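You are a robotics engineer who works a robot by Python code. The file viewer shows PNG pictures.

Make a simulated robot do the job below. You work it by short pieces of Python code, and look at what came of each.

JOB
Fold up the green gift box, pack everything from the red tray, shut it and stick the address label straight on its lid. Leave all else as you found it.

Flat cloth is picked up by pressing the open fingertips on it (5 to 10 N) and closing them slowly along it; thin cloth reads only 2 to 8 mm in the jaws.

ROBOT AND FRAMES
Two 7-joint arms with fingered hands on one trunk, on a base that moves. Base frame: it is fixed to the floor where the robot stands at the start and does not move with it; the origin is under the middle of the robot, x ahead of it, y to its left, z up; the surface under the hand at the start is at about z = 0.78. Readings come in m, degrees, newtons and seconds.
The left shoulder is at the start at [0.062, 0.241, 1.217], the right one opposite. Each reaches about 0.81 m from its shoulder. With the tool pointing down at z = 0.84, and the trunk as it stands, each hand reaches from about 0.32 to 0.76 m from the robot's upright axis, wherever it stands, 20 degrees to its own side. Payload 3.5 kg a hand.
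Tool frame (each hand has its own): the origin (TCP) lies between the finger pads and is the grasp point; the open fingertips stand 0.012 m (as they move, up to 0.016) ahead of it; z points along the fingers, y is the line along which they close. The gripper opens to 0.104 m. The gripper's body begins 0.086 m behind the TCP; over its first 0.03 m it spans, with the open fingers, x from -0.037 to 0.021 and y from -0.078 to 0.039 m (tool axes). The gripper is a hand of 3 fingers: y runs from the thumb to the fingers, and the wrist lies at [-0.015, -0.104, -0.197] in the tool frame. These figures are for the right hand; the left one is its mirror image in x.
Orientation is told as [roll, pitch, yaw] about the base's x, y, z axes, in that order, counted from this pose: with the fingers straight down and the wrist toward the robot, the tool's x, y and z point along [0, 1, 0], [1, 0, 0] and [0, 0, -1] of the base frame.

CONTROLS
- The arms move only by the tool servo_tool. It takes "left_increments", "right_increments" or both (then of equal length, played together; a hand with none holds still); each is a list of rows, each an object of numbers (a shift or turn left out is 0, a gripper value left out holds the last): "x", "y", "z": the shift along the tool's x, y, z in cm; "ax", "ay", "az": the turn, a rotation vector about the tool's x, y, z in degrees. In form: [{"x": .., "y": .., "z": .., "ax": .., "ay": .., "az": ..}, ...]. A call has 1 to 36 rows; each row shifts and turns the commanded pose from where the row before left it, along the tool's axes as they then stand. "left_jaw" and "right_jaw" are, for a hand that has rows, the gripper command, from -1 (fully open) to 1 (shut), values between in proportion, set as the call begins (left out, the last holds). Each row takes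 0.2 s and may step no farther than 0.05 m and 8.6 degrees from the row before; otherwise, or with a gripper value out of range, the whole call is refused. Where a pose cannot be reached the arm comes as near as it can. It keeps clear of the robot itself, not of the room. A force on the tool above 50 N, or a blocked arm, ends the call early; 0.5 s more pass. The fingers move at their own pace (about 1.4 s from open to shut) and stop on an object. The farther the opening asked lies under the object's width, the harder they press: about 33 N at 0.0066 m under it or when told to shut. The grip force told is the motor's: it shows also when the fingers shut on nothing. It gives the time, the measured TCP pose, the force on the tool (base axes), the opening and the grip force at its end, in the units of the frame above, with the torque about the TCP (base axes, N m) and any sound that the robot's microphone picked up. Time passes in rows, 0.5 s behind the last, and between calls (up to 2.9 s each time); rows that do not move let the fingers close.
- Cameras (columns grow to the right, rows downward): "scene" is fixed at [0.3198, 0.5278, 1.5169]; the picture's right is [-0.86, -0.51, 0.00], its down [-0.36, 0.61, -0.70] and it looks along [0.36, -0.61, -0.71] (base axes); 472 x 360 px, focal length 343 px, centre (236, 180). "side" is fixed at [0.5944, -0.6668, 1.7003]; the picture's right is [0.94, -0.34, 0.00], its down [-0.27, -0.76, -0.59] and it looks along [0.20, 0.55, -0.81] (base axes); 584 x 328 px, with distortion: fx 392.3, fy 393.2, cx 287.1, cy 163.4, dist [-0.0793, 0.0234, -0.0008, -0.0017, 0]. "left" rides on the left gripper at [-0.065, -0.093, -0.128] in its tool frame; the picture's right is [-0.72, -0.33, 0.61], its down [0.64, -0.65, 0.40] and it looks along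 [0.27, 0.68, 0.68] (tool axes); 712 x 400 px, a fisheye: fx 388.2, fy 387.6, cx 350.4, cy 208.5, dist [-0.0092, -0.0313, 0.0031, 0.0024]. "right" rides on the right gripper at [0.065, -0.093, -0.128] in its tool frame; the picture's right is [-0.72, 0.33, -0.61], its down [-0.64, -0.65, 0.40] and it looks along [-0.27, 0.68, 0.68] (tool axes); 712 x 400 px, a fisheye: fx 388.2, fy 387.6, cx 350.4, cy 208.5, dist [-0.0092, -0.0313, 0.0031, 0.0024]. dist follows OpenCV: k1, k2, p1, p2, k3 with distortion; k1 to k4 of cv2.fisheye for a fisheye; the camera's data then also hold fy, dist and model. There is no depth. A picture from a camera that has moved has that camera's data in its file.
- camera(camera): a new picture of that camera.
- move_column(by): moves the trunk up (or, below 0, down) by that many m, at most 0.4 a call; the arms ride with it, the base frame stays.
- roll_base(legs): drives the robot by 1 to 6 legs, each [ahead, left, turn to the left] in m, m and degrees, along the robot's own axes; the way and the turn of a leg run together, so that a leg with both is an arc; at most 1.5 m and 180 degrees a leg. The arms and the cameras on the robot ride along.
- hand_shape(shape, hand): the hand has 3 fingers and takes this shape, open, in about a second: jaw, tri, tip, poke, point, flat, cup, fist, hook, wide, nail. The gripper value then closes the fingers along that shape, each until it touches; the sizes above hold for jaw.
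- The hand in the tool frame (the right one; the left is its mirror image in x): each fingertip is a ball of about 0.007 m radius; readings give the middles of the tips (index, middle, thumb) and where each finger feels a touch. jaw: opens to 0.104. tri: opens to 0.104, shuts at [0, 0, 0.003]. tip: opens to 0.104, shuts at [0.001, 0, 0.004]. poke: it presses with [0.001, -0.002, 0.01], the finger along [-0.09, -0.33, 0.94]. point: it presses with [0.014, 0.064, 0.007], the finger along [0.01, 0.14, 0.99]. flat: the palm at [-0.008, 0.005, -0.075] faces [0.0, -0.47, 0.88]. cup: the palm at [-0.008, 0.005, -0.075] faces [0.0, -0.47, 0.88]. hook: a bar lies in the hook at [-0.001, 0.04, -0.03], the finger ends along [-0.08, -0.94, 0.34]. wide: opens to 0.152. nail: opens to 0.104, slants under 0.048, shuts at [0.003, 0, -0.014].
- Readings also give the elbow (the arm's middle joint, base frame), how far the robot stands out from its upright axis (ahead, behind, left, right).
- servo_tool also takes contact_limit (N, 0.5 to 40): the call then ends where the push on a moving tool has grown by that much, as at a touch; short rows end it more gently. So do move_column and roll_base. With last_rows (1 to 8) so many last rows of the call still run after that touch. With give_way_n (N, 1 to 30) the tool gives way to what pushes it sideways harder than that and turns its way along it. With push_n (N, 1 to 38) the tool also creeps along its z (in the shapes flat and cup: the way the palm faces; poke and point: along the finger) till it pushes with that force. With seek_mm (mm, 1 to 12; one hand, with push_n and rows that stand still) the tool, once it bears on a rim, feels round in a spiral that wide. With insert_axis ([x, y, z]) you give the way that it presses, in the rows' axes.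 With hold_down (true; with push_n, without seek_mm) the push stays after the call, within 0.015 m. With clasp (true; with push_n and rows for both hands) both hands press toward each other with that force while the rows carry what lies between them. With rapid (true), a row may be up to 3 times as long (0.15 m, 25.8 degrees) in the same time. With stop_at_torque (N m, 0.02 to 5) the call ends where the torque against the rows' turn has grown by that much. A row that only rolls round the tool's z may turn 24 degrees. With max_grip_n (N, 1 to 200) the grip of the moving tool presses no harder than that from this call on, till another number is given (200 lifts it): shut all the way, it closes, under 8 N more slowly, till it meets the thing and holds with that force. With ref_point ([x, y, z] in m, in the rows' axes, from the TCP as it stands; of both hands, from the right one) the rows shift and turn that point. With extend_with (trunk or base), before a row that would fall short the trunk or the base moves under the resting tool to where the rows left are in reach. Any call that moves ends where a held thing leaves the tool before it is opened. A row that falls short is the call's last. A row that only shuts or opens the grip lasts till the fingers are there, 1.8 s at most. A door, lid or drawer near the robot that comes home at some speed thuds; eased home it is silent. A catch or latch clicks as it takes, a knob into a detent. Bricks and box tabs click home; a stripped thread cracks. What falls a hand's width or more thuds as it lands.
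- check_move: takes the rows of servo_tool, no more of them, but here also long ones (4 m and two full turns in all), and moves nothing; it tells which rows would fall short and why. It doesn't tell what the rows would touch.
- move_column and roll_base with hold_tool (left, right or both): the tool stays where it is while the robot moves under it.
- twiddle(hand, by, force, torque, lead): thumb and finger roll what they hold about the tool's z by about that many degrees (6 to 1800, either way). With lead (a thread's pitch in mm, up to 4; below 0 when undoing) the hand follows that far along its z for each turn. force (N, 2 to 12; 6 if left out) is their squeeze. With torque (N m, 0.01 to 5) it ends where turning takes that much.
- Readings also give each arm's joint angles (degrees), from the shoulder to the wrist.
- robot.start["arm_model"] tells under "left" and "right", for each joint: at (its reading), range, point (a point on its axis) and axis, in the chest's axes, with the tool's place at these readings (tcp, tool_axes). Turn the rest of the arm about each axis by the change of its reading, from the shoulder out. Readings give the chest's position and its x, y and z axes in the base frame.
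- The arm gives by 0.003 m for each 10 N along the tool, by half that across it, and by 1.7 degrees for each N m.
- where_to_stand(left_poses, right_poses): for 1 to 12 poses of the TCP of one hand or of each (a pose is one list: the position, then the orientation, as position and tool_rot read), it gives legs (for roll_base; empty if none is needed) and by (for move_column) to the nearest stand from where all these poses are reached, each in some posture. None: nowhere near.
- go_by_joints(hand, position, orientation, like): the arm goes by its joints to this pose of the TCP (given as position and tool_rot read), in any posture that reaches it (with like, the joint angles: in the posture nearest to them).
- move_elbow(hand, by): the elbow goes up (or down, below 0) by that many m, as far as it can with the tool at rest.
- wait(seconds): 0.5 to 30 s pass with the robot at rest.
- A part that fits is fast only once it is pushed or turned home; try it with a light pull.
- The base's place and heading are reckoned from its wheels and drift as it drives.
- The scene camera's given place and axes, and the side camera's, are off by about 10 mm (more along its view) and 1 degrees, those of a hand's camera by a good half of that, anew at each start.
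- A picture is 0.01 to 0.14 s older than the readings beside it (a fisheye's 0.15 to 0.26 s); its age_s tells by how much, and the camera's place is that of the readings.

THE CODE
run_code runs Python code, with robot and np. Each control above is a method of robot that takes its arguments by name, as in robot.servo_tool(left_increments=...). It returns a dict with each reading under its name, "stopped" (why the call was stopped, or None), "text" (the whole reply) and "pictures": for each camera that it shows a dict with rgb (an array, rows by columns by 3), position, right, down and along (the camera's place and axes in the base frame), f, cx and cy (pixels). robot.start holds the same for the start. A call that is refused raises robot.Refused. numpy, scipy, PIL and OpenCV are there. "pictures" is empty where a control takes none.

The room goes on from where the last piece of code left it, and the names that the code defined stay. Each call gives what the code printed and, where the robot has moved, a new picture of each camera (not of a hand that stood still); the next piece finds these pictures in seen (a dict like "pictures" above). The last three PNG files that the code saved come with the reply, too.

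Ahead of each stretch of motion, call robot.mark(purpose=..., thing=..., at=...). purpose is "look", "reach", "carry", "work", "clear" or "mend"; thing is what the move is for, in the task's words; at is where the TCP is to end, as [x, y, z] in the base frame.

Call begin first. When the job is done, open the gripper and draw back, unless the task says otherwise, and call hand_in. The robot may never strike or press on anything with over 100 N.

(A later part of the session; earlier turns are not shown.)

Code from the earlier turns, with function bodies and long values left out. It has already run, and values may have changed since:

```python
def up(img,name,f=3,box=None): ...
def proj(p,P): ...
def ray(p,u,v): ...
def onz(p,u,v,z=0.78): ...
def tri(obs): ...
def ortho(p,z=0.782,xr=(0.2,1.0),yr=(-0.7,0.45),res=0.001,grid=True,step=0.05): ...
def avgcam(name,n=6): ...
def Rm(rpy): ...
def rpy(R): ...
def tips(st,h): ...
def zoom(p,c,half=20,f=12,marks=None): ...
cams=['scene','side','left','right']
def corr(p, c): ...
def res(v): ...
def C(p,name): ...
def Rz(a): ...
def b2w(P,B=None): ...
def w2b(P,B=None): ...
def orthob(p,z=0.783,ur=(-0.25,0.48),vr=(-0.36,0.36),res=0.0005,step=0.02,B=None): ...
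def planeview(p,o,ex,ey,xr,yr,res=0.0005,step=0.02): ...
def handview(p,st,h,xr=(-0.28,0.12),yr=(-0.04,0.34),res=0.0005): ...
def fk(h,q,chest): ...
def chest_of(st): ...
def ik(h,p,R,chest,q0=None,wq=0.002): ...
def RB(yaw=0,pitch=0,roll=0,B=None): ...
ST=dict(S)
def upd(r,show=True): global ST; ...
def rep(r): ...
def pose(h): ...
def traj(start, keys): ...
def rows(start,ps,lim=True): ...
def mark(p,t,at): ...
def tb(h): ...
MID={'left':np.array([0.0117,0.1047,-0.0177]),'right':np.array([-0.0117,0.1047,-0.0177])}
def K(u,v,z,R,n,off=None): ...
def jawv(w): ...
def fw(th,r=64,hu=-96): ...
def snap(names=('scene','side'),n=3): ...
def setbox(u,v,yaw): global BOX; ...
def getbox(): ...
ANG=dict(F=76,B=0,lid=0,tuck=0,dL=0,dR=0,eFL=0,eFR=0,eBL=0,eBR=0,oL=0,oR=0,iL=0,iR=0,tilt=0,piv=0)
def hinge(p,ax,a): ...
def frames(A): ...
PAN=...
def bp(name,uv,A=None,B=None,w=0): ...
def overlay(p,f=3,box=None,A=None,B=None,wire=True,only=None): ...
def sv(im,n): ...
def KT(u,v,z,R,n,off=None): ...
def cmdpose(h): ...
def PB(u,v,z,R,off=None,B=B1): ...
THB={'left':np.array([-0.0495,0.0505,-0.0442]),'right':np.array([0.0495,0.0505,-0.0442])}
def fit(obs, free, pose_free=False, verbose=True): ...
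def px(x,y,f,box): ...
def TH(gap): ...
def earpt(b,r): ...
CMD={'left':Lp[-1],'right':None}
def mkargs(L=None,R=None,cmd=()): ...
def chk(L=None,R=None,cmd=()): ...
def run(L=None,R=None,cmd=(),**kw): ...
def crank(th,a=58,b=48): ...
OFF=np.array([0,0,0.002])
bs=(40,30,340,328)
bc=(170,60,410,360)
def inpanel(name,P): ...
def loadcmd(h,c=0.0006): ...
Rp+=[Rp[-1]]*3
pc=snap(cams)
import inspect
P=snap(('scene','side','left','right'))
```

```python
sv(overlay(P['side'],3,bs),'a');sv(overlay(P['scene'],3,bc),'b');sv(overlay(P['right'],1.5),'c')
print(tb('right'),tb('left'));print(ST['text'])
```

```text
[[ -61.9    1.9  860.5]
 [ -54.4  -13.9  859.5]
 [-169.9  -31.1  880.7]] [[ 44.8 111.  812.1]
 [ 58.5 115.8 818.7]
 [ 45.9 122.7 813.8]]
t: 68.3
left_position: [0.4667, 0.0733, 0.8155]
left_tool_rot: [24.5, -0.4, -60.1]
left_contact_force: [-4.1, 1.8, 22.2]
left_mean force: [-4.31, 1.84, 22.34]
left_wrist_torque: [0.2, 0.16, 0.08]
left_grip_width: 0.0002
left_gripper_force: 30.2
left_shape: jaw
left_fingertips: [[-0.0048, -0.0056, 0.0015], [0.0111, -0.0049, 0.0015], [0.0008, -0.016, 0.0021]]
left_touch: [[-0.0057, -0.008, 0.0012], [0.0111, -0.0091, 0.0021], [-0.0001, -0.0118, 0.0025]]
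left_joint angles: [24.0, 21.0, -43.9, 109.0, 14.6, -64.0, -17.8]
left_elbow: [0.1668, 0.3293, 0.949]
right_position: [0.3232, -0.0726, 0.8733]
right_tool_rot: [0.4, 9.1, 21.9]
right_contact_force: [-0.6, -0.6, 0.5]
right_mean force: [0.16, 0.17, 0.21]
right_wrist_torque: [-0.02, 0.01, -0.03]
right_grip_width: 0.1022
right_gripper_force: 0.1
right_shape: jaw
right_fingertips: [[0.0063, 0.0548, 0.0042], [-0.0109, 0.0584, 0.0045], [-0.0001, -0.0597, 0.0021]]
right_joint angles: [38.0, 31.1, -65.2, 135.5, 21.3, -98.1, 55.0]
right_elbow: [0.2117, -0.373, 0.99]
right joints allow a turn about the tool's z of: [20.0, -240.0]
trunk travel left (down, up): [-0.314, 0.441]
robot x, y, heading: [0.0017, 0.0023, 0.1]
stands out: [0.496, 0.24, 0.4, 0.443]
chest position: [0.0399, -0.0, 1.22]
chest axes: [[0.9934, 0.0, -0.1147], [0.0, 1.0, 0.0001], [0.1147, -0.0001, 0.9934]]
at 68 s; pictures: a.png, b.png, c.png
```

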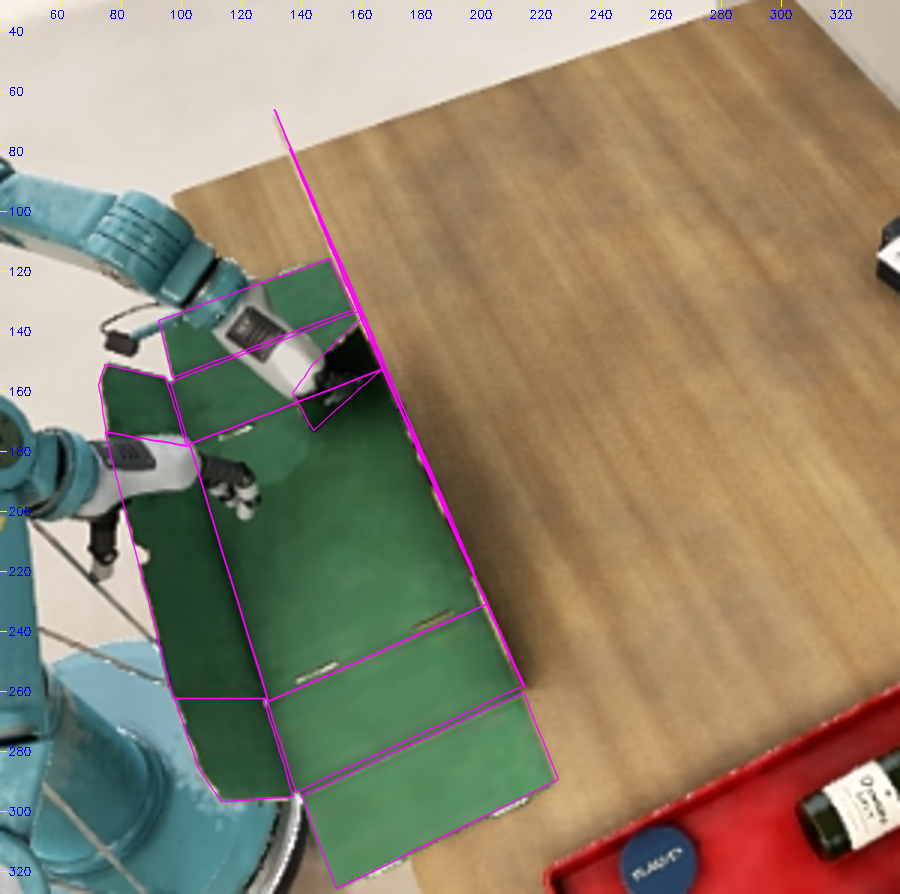

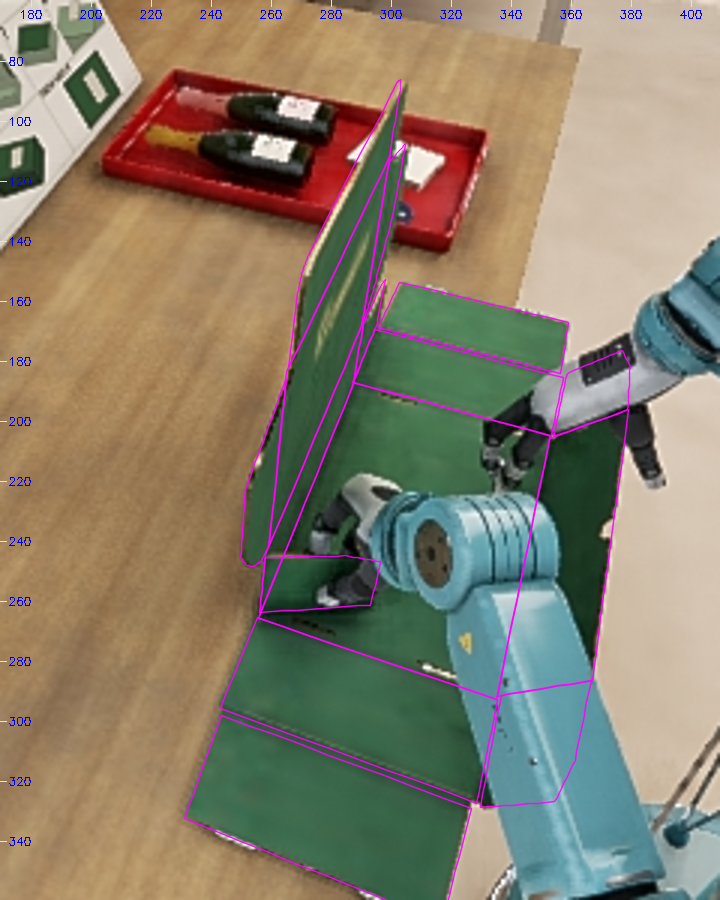

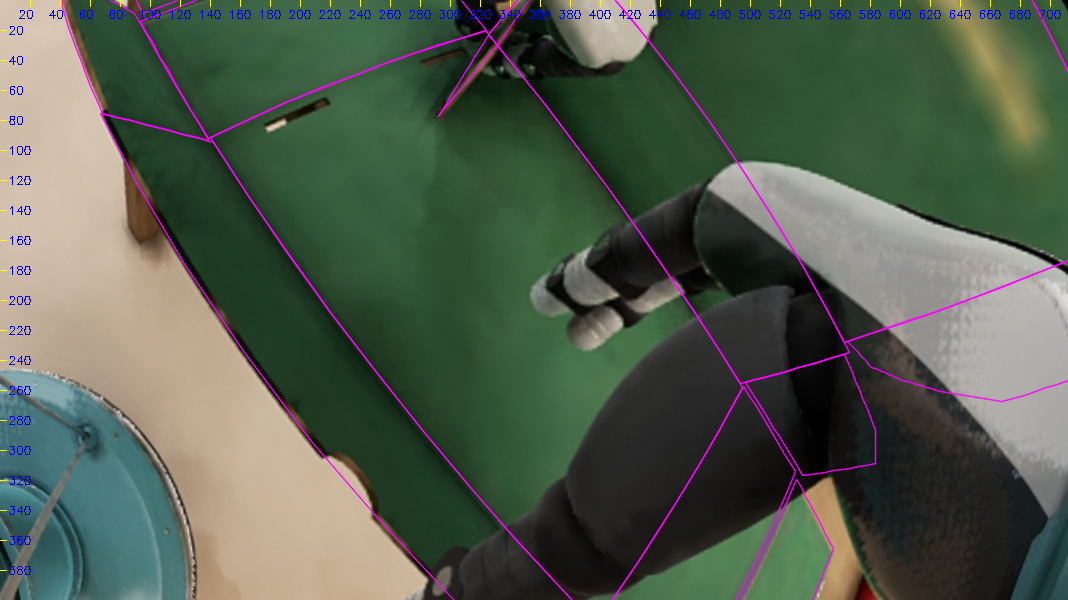

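```python
o=TH(102)
keys=[K(-172,-24,828,RB(14,9),3,o),K(-150,-22,826,RB(14,8),2,o),K(-125,-22,833,RB(13,6),2,o),K(*[fw(92,60)[0],-22,fw(92,60)[1]],RB(12,4),2,o)]
Rr=traj(pose('right'),keys)
print([ (w2b(p)*1000).round(0) for p,_ in Rr])
if chk(None,Rr):
    mark('work','front wall of the green gift box',Rr[-1][0])
    r=run(None,Rr)
    print(tb('right'))
    P=snap(('scene','side'));ANG['F']=92
    sv(overlay(P['side'],3,bs),'a');sv(overlay(P['scene'],3,bc),'b')
```

```text
[array([-114.,  -15.,  855.]), array([-115.,  -12.,  833.]), array([-116.,  -10.,  822.]), array([-108.,   -9.,  821.]), array([-94.,  -8., 821.]), array([-81.,  -8., 824.]), array([-68.,  -9., 830.]), array([-55., -10., 837.]), array([-46., -10., 842.])]
check: every row is in reach
t 70.6 stopped None
  left box [ 50.8 107.2 815.4] rot [ 24.5  -0.4 -68.2] F [-2.9  1.8 21. ] T [0.15, 0.13, 0.06] w 0.0002 29.9 q [24, 21, -44, 109, 15, -64, -18]
  right box [-47.   -9.2 838.7] rot [-0.1  3.6 12.2] F [-1.9  0.3 -1. ] T [0.02, -0.05, 0.0] w 0.0985 0.0 q [39, 29, -66, 122, 16, -86, 53]
   left_touch : [[-0.0065, -0.0082, 0.0019], [0.0115, -0.0093, 0.0023], [0.0001, -0.0118, 0.0021]]
   right_touch : [None, None, [0.0004, -0.0391, -0.0226]]
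   right joints allow a turn about the tool's z of : [40.0, -230.0]
[[   3.7    7.8  831.3]
 [  12.    -7.6  830.6]
 [-104.   -20.5  840.8]]
at 71 s; pictures: scene, right, side, a.png, b.png
```

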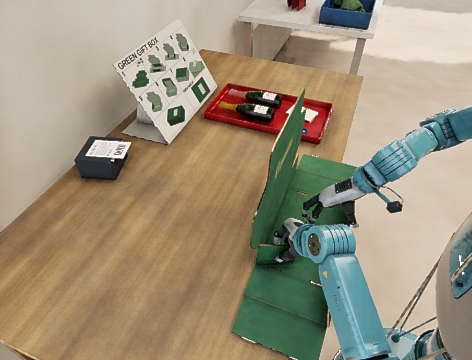

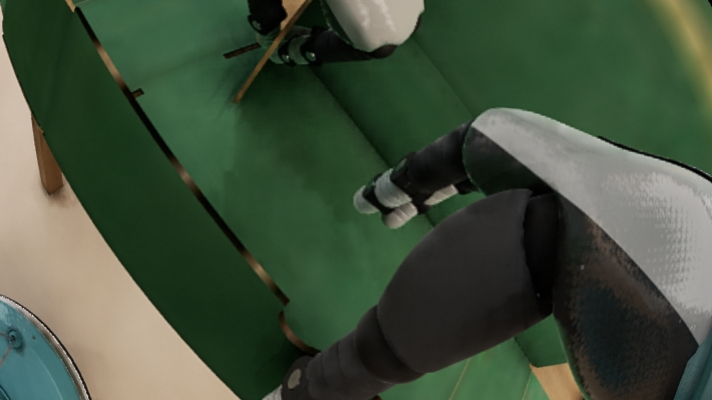

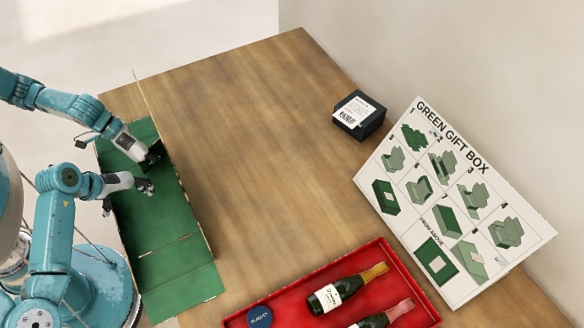

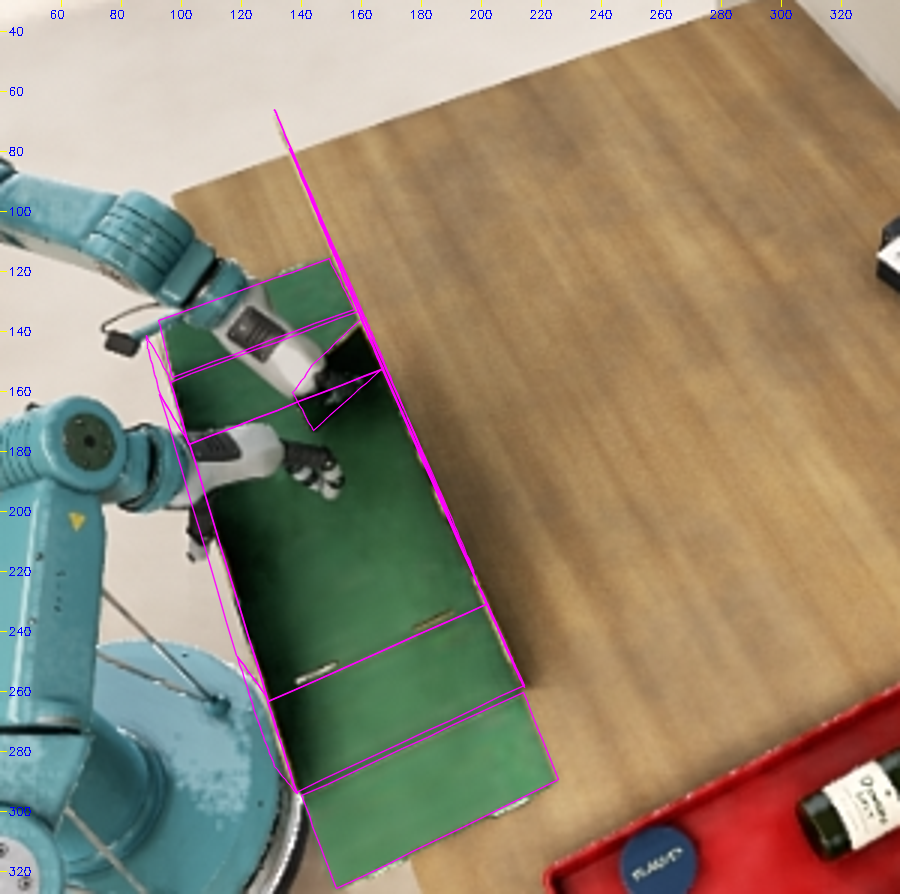

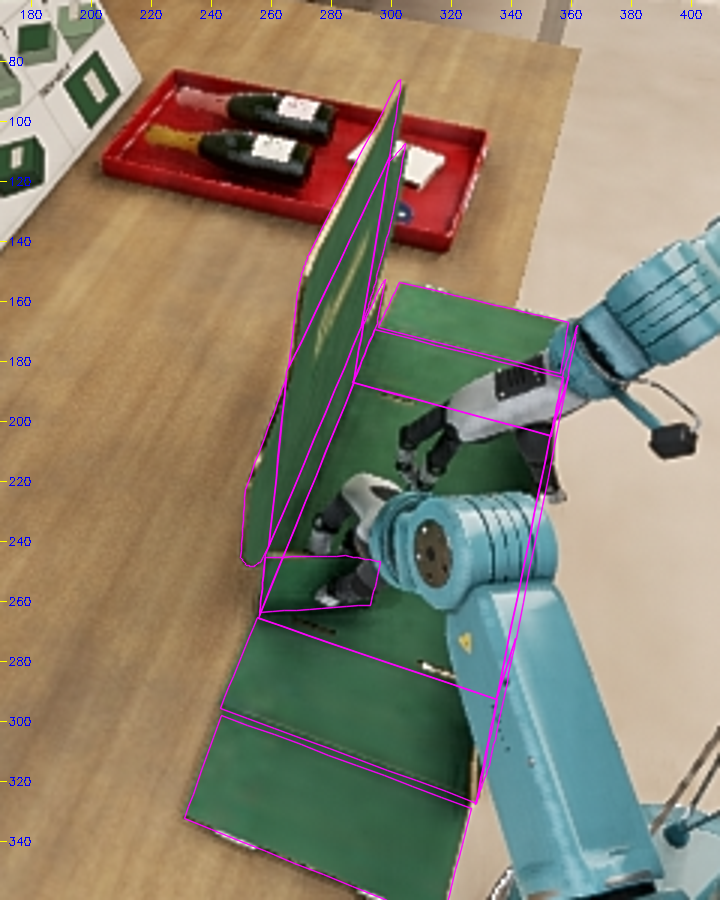

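```python
def kf(th,g,n,yaw=10,pitch=2,r=60):
    u,z=fw(th,r);return K(u,-22,z,RB(yaw,pitch),n,TH(g))
keys=[kf(112,76,2,12,3),kf(132,48,2,11,1),kf(150,40,2,10,-1),kf(165,40,2,10,-2),kf(165,40,1,10,-2)]
Rr=traj(pose('right'),keys)
print([ (w2b(p)*1000).round(0) for p,_ in Rr])
if chk(None,Rr):
    mark('work','front wall of the green gift box',Rr[-1][0])
    r=run(None,Rr,right_jaw=jawv(40))
    print(tb('right'))
    P=snap(('scene','side'));ANG['F']=163
    sv(overlay(P['side'],3,bs),'a');sv(overlay(P['scene'],3,bc),'b')
```

```text
[array([-43., -11., 841.]), array([-38., -13., 842.]), array([-35., -15., 840.]), array([-32., -16., 836.]), array([-27., -17., 830.]), array([-22., -17., 824.]), array([-17., -17., 816.]), array([-14., -17., 811.]), array([-14., -17., 811.])]
check: every row is in reach
t 72.9 stopped None
  left box [ 54.2 108.7 813.8] rot [ 24.9  -0.5 -68. ] F [ 6.4  4.4 19.9] T [0.09, 0.12, 0.05] w 0.0002 30.3 q [24, 21, -44, 109, 15, -64, -18]
  right box [-15.  -17.4 822.5] rot [-0.2 -0.3 10.3] F [-12.2  -4.4  26.6] T [-0.43, 0.9, 0.03] w 0.0473 0.1 q [38, 29, -66, 116, 12, -78, 53]
   left_touch : [[-0.0063, -0.0076, 0.0001], [0.0107, -0.0086, 0.0017], [-0.0004, -0.0111, 0.0016]]
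   right_touch : [None, None, [-0.0037, -0.0351, 0.0063]]
   right joints allow a turn about the tool's z of : [70.0, -220.0]
[[ 10.8  -6.9 818.7]
 [ 13.5 -23.6 819.3]
 [-51.5 -27.5 820.9]]
at 73 s; pictures: scene, right, side, a.png, b.png
```

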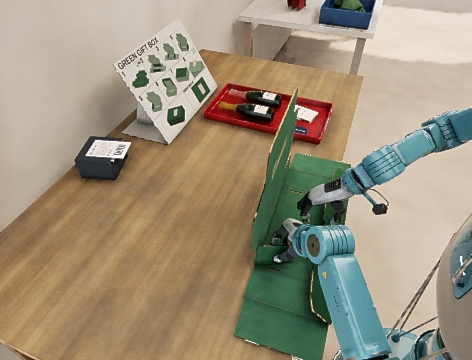

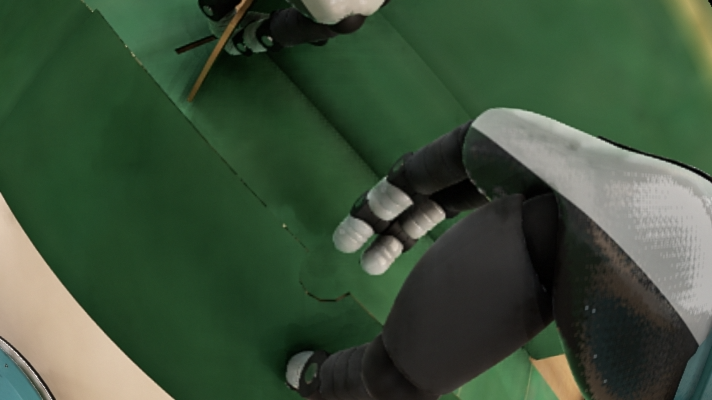

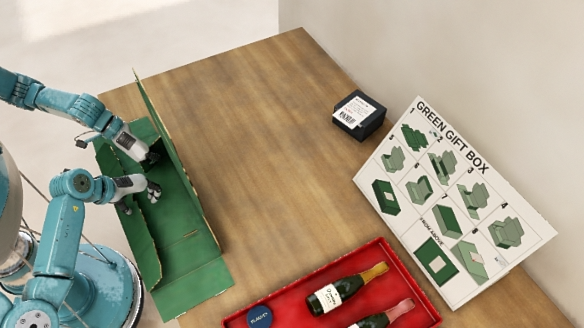

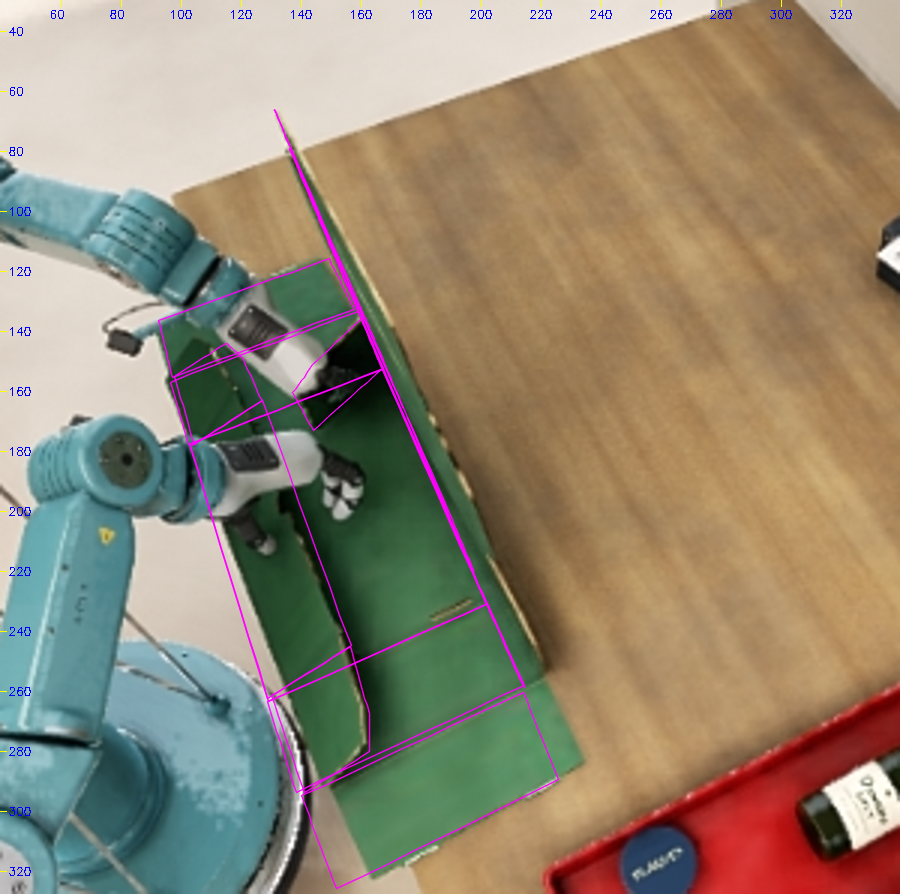

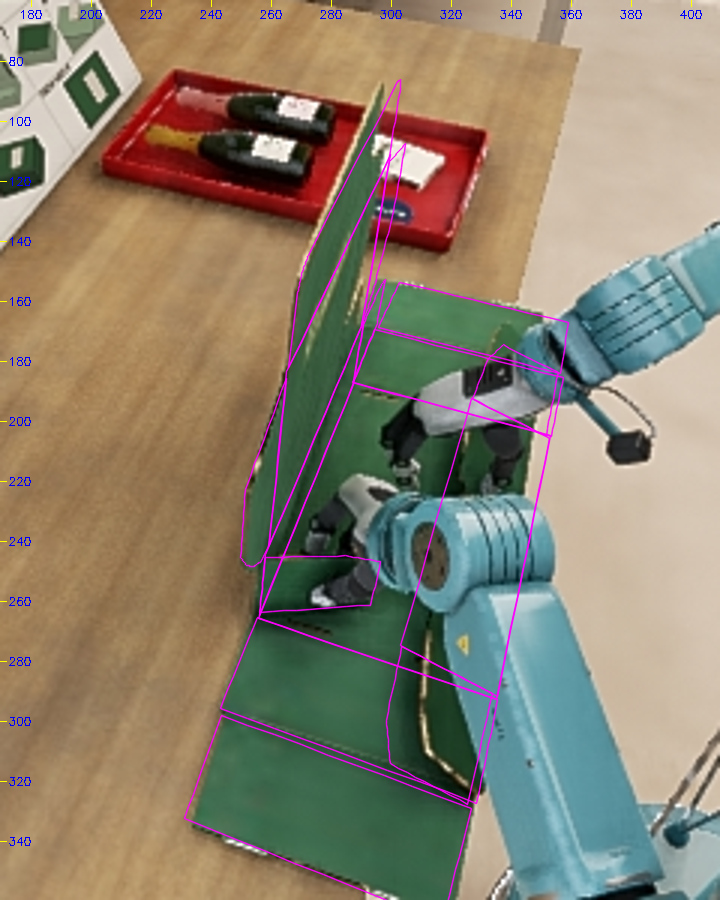

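```python
P=snap(('scene','side','left','right'))
print(PAN)
sv(overlay(P['side'],4,(80,100,260,328),wire=False),'a');sv(overlay(P['scene'],4,(220,130,380,360),wire=False),'b');sv(overlay(P['left'],1.5,wire=False),'c')
```

```text
{'base': [(-96, -144), (96, -144), (96, 144), (-96, 144)], 'F': [(-96, -141), (-178, -141), (-178, 141), (-96, 141)], 'B': [(96, -141), (181, -141), (181, 141), (96, 141)], 'lid': [(181, -133), (369, -133), (369, 133), (181, 133)], 'tuck': [(369, -129), (430, -127), (442, -121), (446, -110), (446, 110), (442, 121), (430, 127), (369, 129)], 'dL': [(183, 133), (190, 155), (205, 170), (230, 188), (264, 206), (336, 206), (363, 133)], 'eFL': [(-100, 141), (-101, 232), (-162, 232), (-173, 203), (-177, 141)], 'eBL': [(100, 141), (101, 232), (162, 232), (173, 203), (177, 141)], 'oL': [(-97, 144), (97, 144), (97, 228), (-97, 228)], 'iL': [(-94, 233), (94, 233), (91, 314), (-91, 314)], 'dR': [(183, -133), (190, -155), (205, -170), (230, -188), (264, -206), (336, -206), (363, -133)], 'eFR': [(-100, -141), (-101, -232), (-162, -232), (-173, -203), (-177, -141)], 'eBR': [(100, -141), (101, -232), (162, -232), (173, -203), (177, -141)], 'oR': [(-97, -144), (97, -144), (97, -228), (-97, -228)], 'iR': [(-94, -233), (94, -233), (91, -314), (-91, -314)]}
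at 73 s; pictures: a.png, b.png, c.png
```

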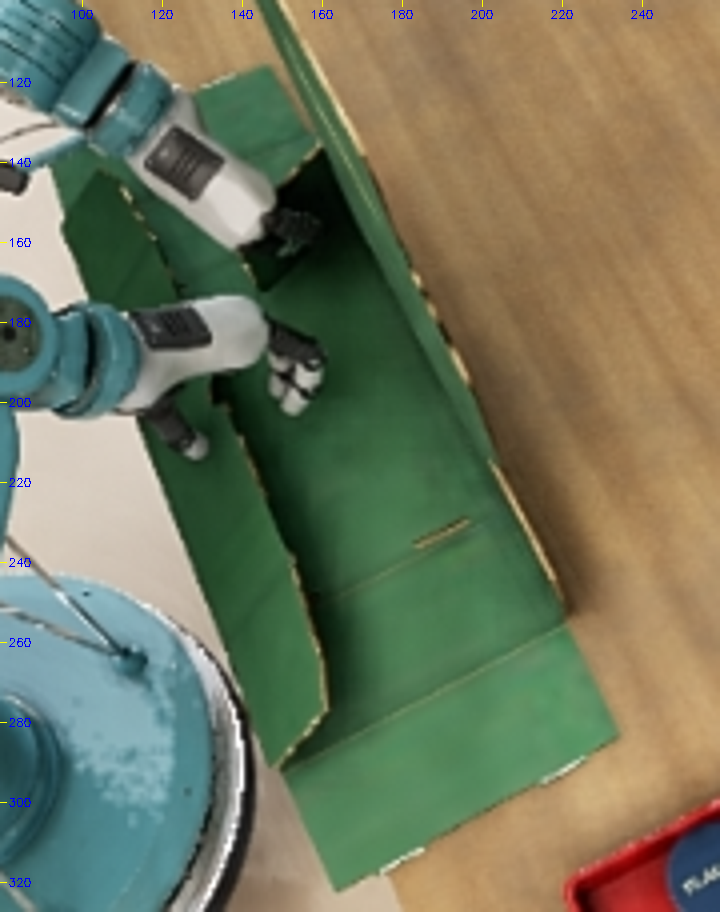

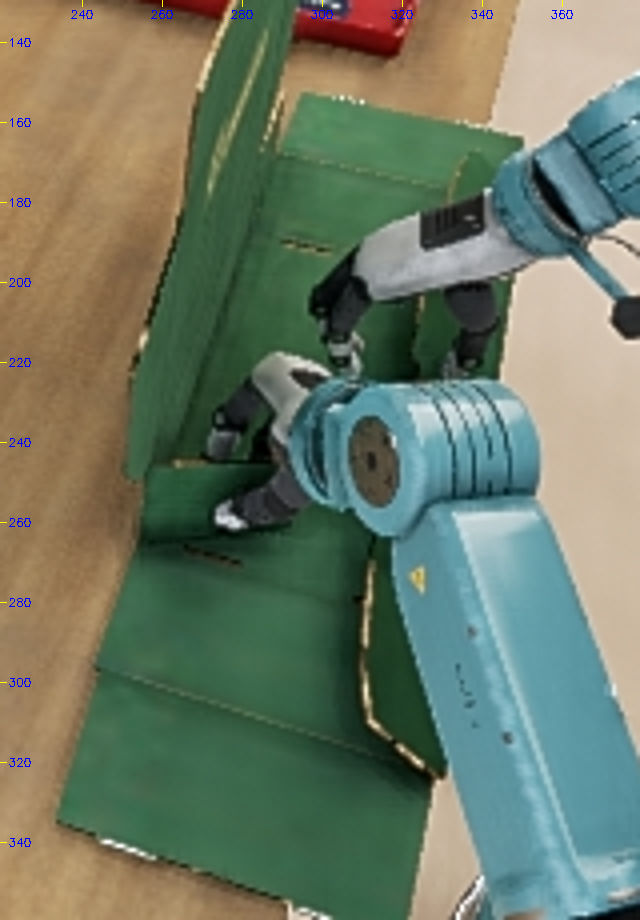

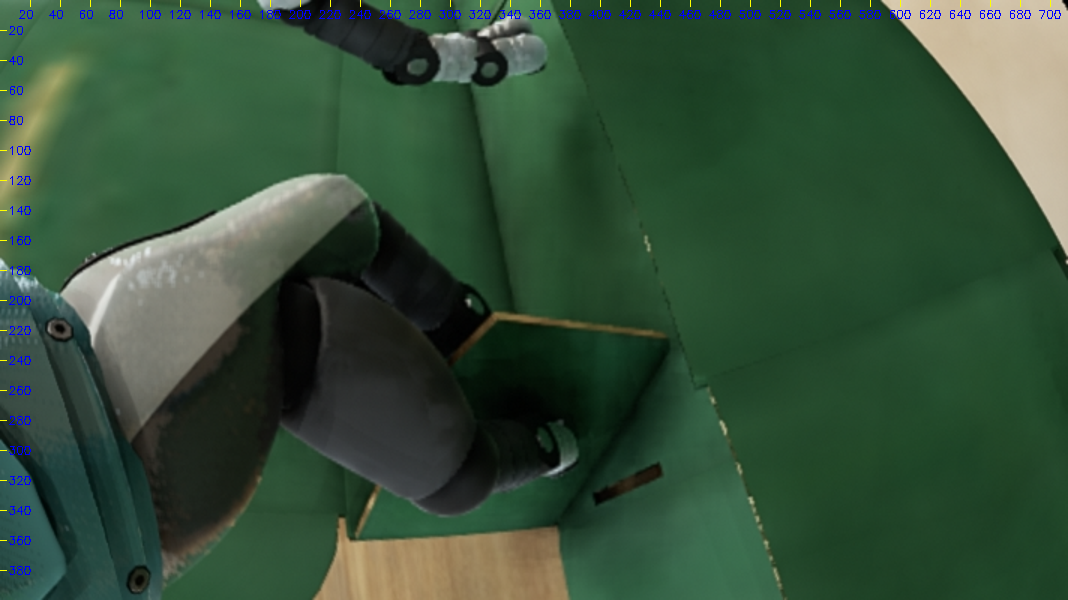

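```python
b1=(80,100,260,328);b2=(220,130,380,360)
obs=[(P['side'],'iR',(91,-314),px(618,737,4,b1)),(P['side'],'iR',(-91,-314),px(337,890,4,b1)),(P['side'],'iL',(91,314),px(271,65,4,b1)),
(P['side'],'eFR',(-162,-232),px(326,708,4,b1)),(P['side'],'eFR',(-101,-232),px(277,767,4,b1)),(P['side'],'eFL',(-162,232),px(103,171,4,b1)),
(P['scene'],'iR',(91,-314),px(302,94,4,b2)),(P['scene'],'iR',(-91,-314),px(523,138,4,b2)),(P['scene'],'iL',(91,314),px(57,822,4,b2)),(P['scene'],'eFL',(-162,232),px(369,722,4,b2)),(P['scene'],'eFL',(-101,232),px(444,776,4,b2))]
ANG['F']=135
fit(obs,['F','eFR','eFL'],True)
sv(overlay(P['side'],3,bs),'a');sv(overlay(P['scene'],3,bc),'b');sv(overlay(P['right'],1.5),'c')
print(tb('left'),tb('right'))
```

```text
{'F': 137.8, 'eFR': -2.6, 'eFL': -3.3} [-93.3  -3.1   2.8] res [0.8, -0.7, -0.6, 0.7, -0.7, 0.1, 0.7, -0.2, -0.6, 0.6, -0.6, -1.0, -0.2, -0.8, 0.5, -0.3, -0.0, -0.2, -0.1, -0.8, -0.5, 1.1]
[[ 45.9 110.2 809.5]
 [ 59.4 115.8 817.1]
 [ 47.2 123.3 812.1]] [[  1.3  -5.5 818.7]
 [  3.2 -22.3 819.3]
 [-61.9 -22.7 820.9]]
at 73 s; pictures: a.png, b.png, c.png
```

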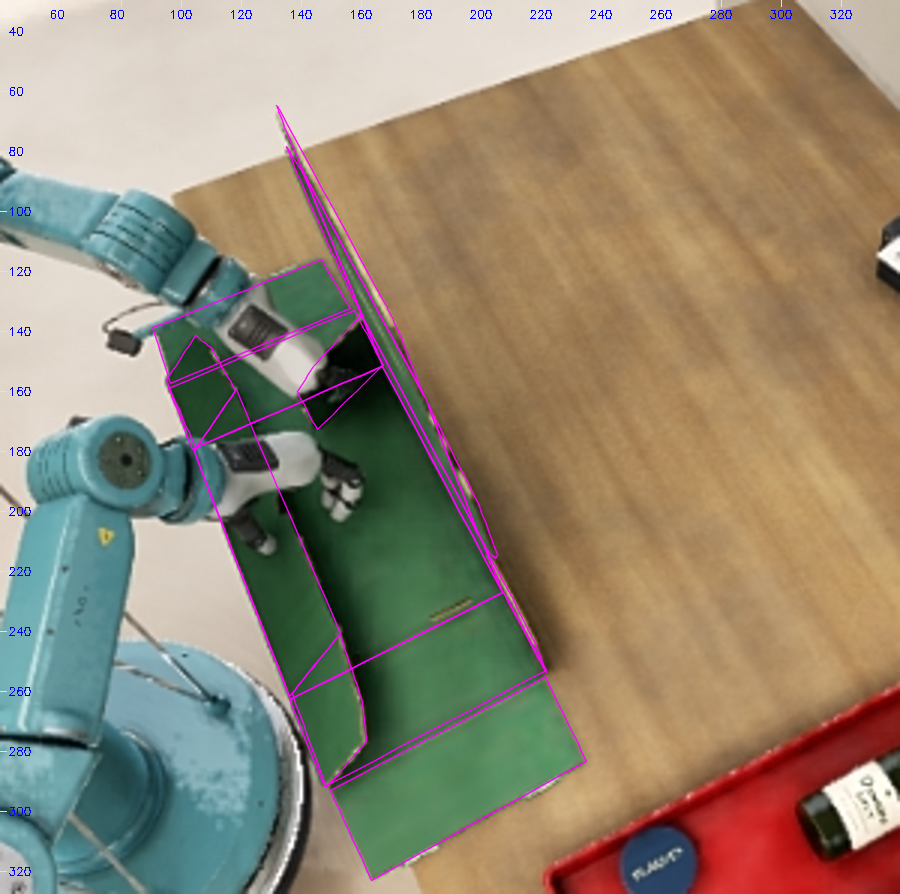

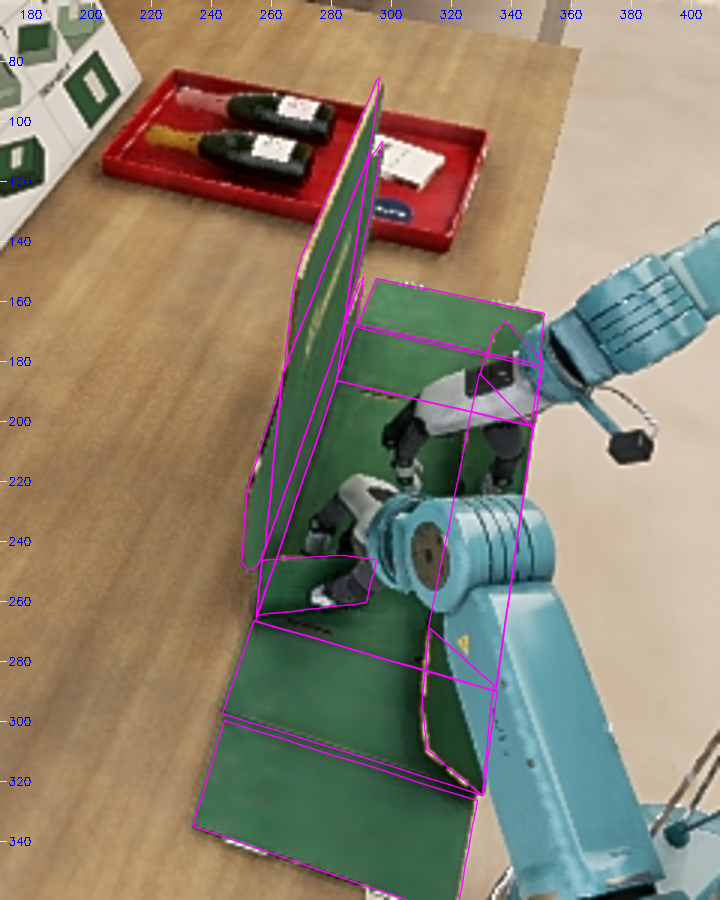

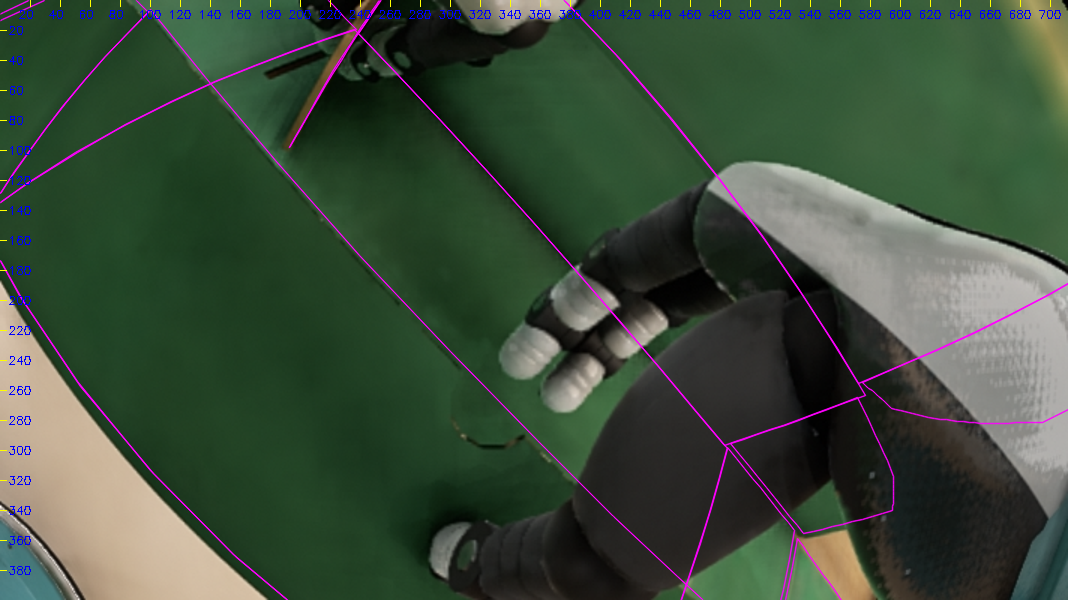

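```python
keys=[kf(135,40,2,7,-1),kf(110,40,2,7,1),kf(88,40,2,9,4,64),K(-112,-40,880,RB(14,6),2,TH(40)),K(-95,-90,900,RB(22,4),3,TH(40))]
Rr=traj(CMD['right'],keys)
print([ (w2b(p)*1000).round(0) for p,_ in Rr])
if chk(None,Rr,cmd=['right']):
    mark('clear','front wall of the green gift box',Rr[-1][0])
    r=run(None,Rr,cmd=['right'])
    print(tb('right'))
    P=snap(('scene','side'));ANG['F']=75;ANG['eFR']=0;ANG['eFL']=0
    sv(overlay(P['side'],3,bs),'a');sv(overlay(P['scene'],3,bc),'b')
```

```text
[array([-27., -17., 823.]), array([-33., -19., 835.]), array([-44., -19., 841.]), array([-57., -19., 844.]), array([-71., -18., 846.]), array([-80., -18., 847.]), array([-84., -23., 862.]), array([-86., -33., 880.]), array([-82., -49., 890.]), array([-75., -67., 898.]), array([-70., -80., 901.])]
check: every row is in reach
t 76.1 stopped None
  left box [ 51.5 108.8 814.3] rot [ 24.8  -0.4 -70.9] F [ 4.4  5.2 21.2] T [0.14, 0.16, 0.1] w 0.0002 30.3 q [24, 21, -44, 109, 15, -64, -18]
  right box [-68.  -79.7 902.8] rot [-0.4  4.4 22. ] F [ 0.5 -0.2  0.7] T [-0.01, 0.0, -0.03] w 0.0403 0.1 q [44, 46, -56, 132, 39, -80, 36]
   left_touch : [[-0.0053, -0.0082, 0.0014], [0.01, -0.0097, 0.0025], [0.0001, -0.0115, 0.0015]]
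   right joints allow a turn about the tool's z of : [50.0, -220.0]
[[-45.2 -64.4 896.8]
 [-39.1 -80.1 897.4]
 [-93.8 -89.5 901.8]]
at 76 s; pictures: scene, right, side, a.png, b.png
```

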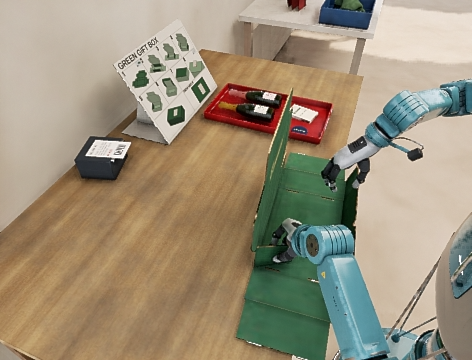

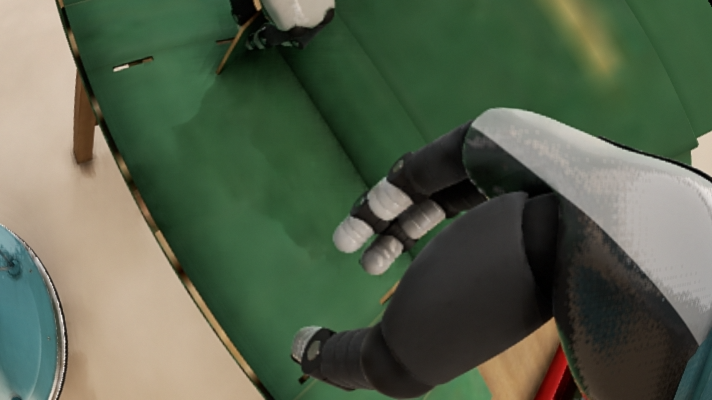

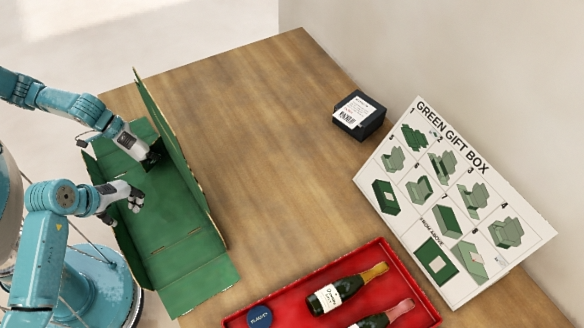

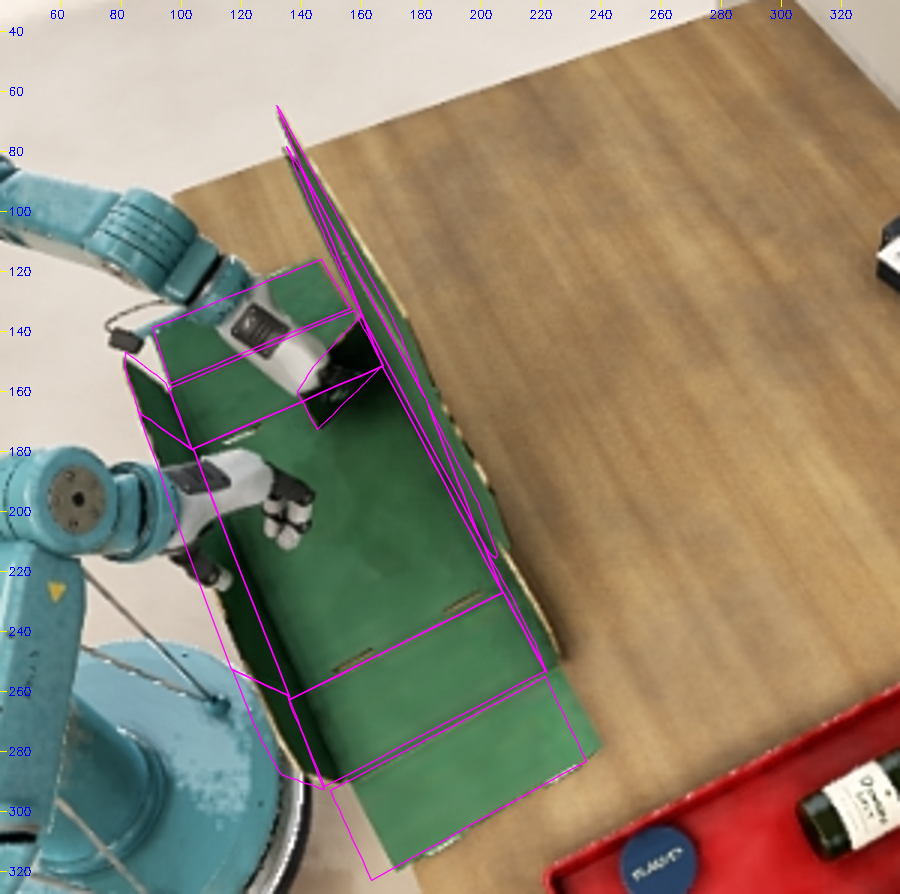

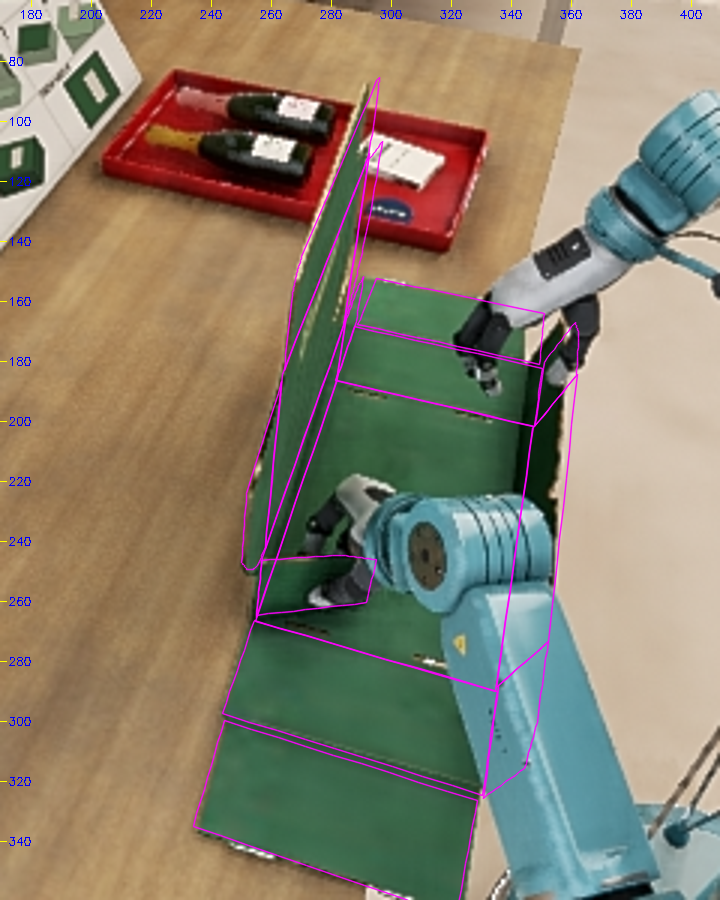

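```python
P=snap(('scene','side','left','right'))
b1=(70,100,260,328)
sv(overlay(P['side'],4,b1,wire=False),'a');sv(overlay(P['scene'],4,b2,wire=False),'b')
```

```text
at 76 s; pictures: a.png, b.png
```

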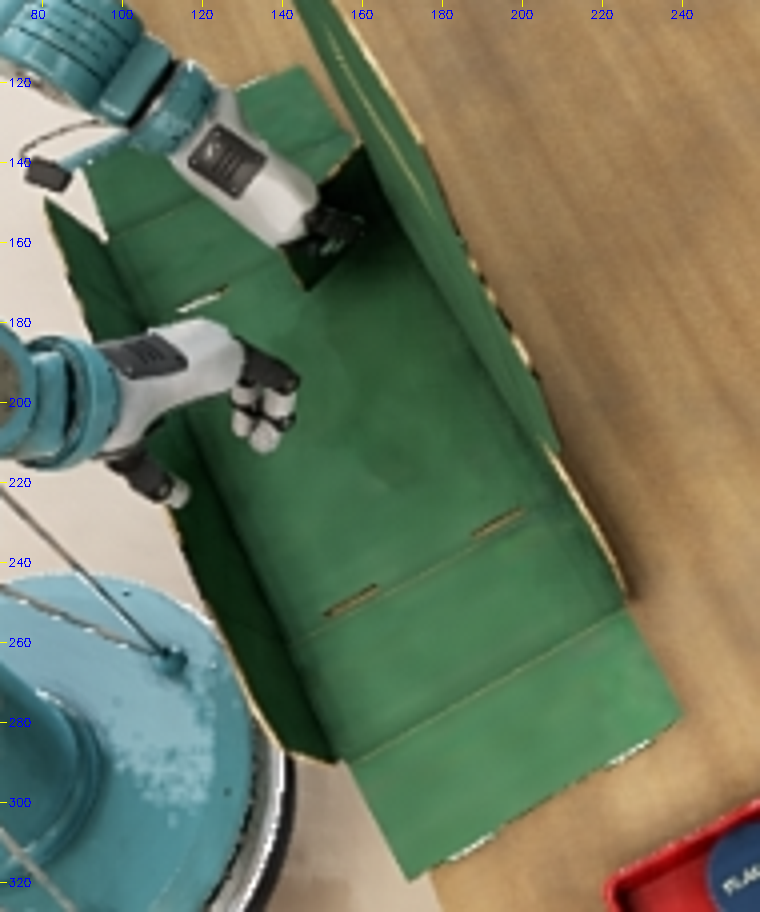

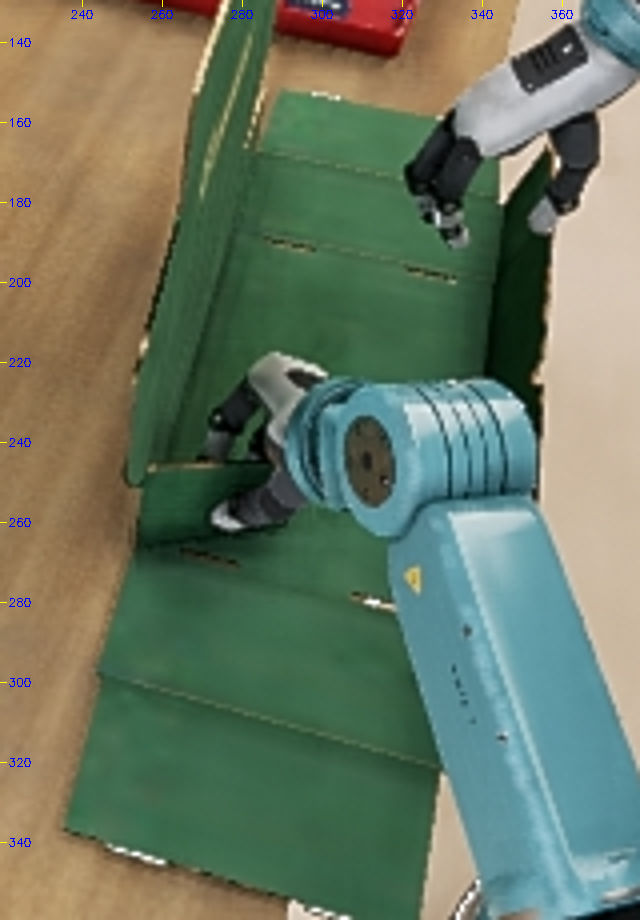

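```python
obs=[(P['side'],'iR',(91,-314),px(682,714,4,b1)),(P['side'],'iR',(-91,-314),px(411,881,4,b1)),(P['side'],'iL',(91,314),px(302,64,4,b1)),
(P['side'],'eFR',(-162,-232),px(286,748,4,b1)),(P['side'],'eFR',(-101,-232),px(337,764,4,b1)),(P['side'],'eFL',(-162,232),px(46,198,4,b1)),
(P['side'],'eBR',(162,-232),px(627,598,4,b1)),(P['side'],'oL',(-97,228),px(107,243,4,b1)),
(P['scene'],'iR',(91,-314),px(279,90,4,b2)),(P['scene'],'iL',(91,314),px(65,828,4,b2)),(P['scene'],'oL',(97,228),px(99,672,4,b2)),(P['scene'],'eFR',(-162,-232),px(549,150,4,b2))]
fit(obs,['F'],True)
sv(overlay(P['side'],3,bs),'a');sv(overlay(P['scene'],3,bc),'b');sv(overlay(P['right'],1.5),'c')
print(tb('left'),tb('right'))
```

```text
{'F': 74.2} [-86.4  -6.1   4.7] res [1.2, 1.5, -1.0, 1.5, 0.4, 0.9, -1.0, 0.8, 0.4, 1.3, 0.1, -0.4, -3.1, -8.5, -0.3, 0.1, 0.5, -0.9, -0.3, -1.3, -0.3, -0.3, -0.4, -2.8]
[[ 43.5 113.3 810.1]
 [ 57.2 118.4 817.6]
 [ 45.2 126.3 812.6]] [[ -54.   -59.3  896.8]
 [ -48.4  -75.2  897.4]
 [-103.4  -82.8  901.8]]
at 76 s; pictures: a.png, b.png, c.png
```

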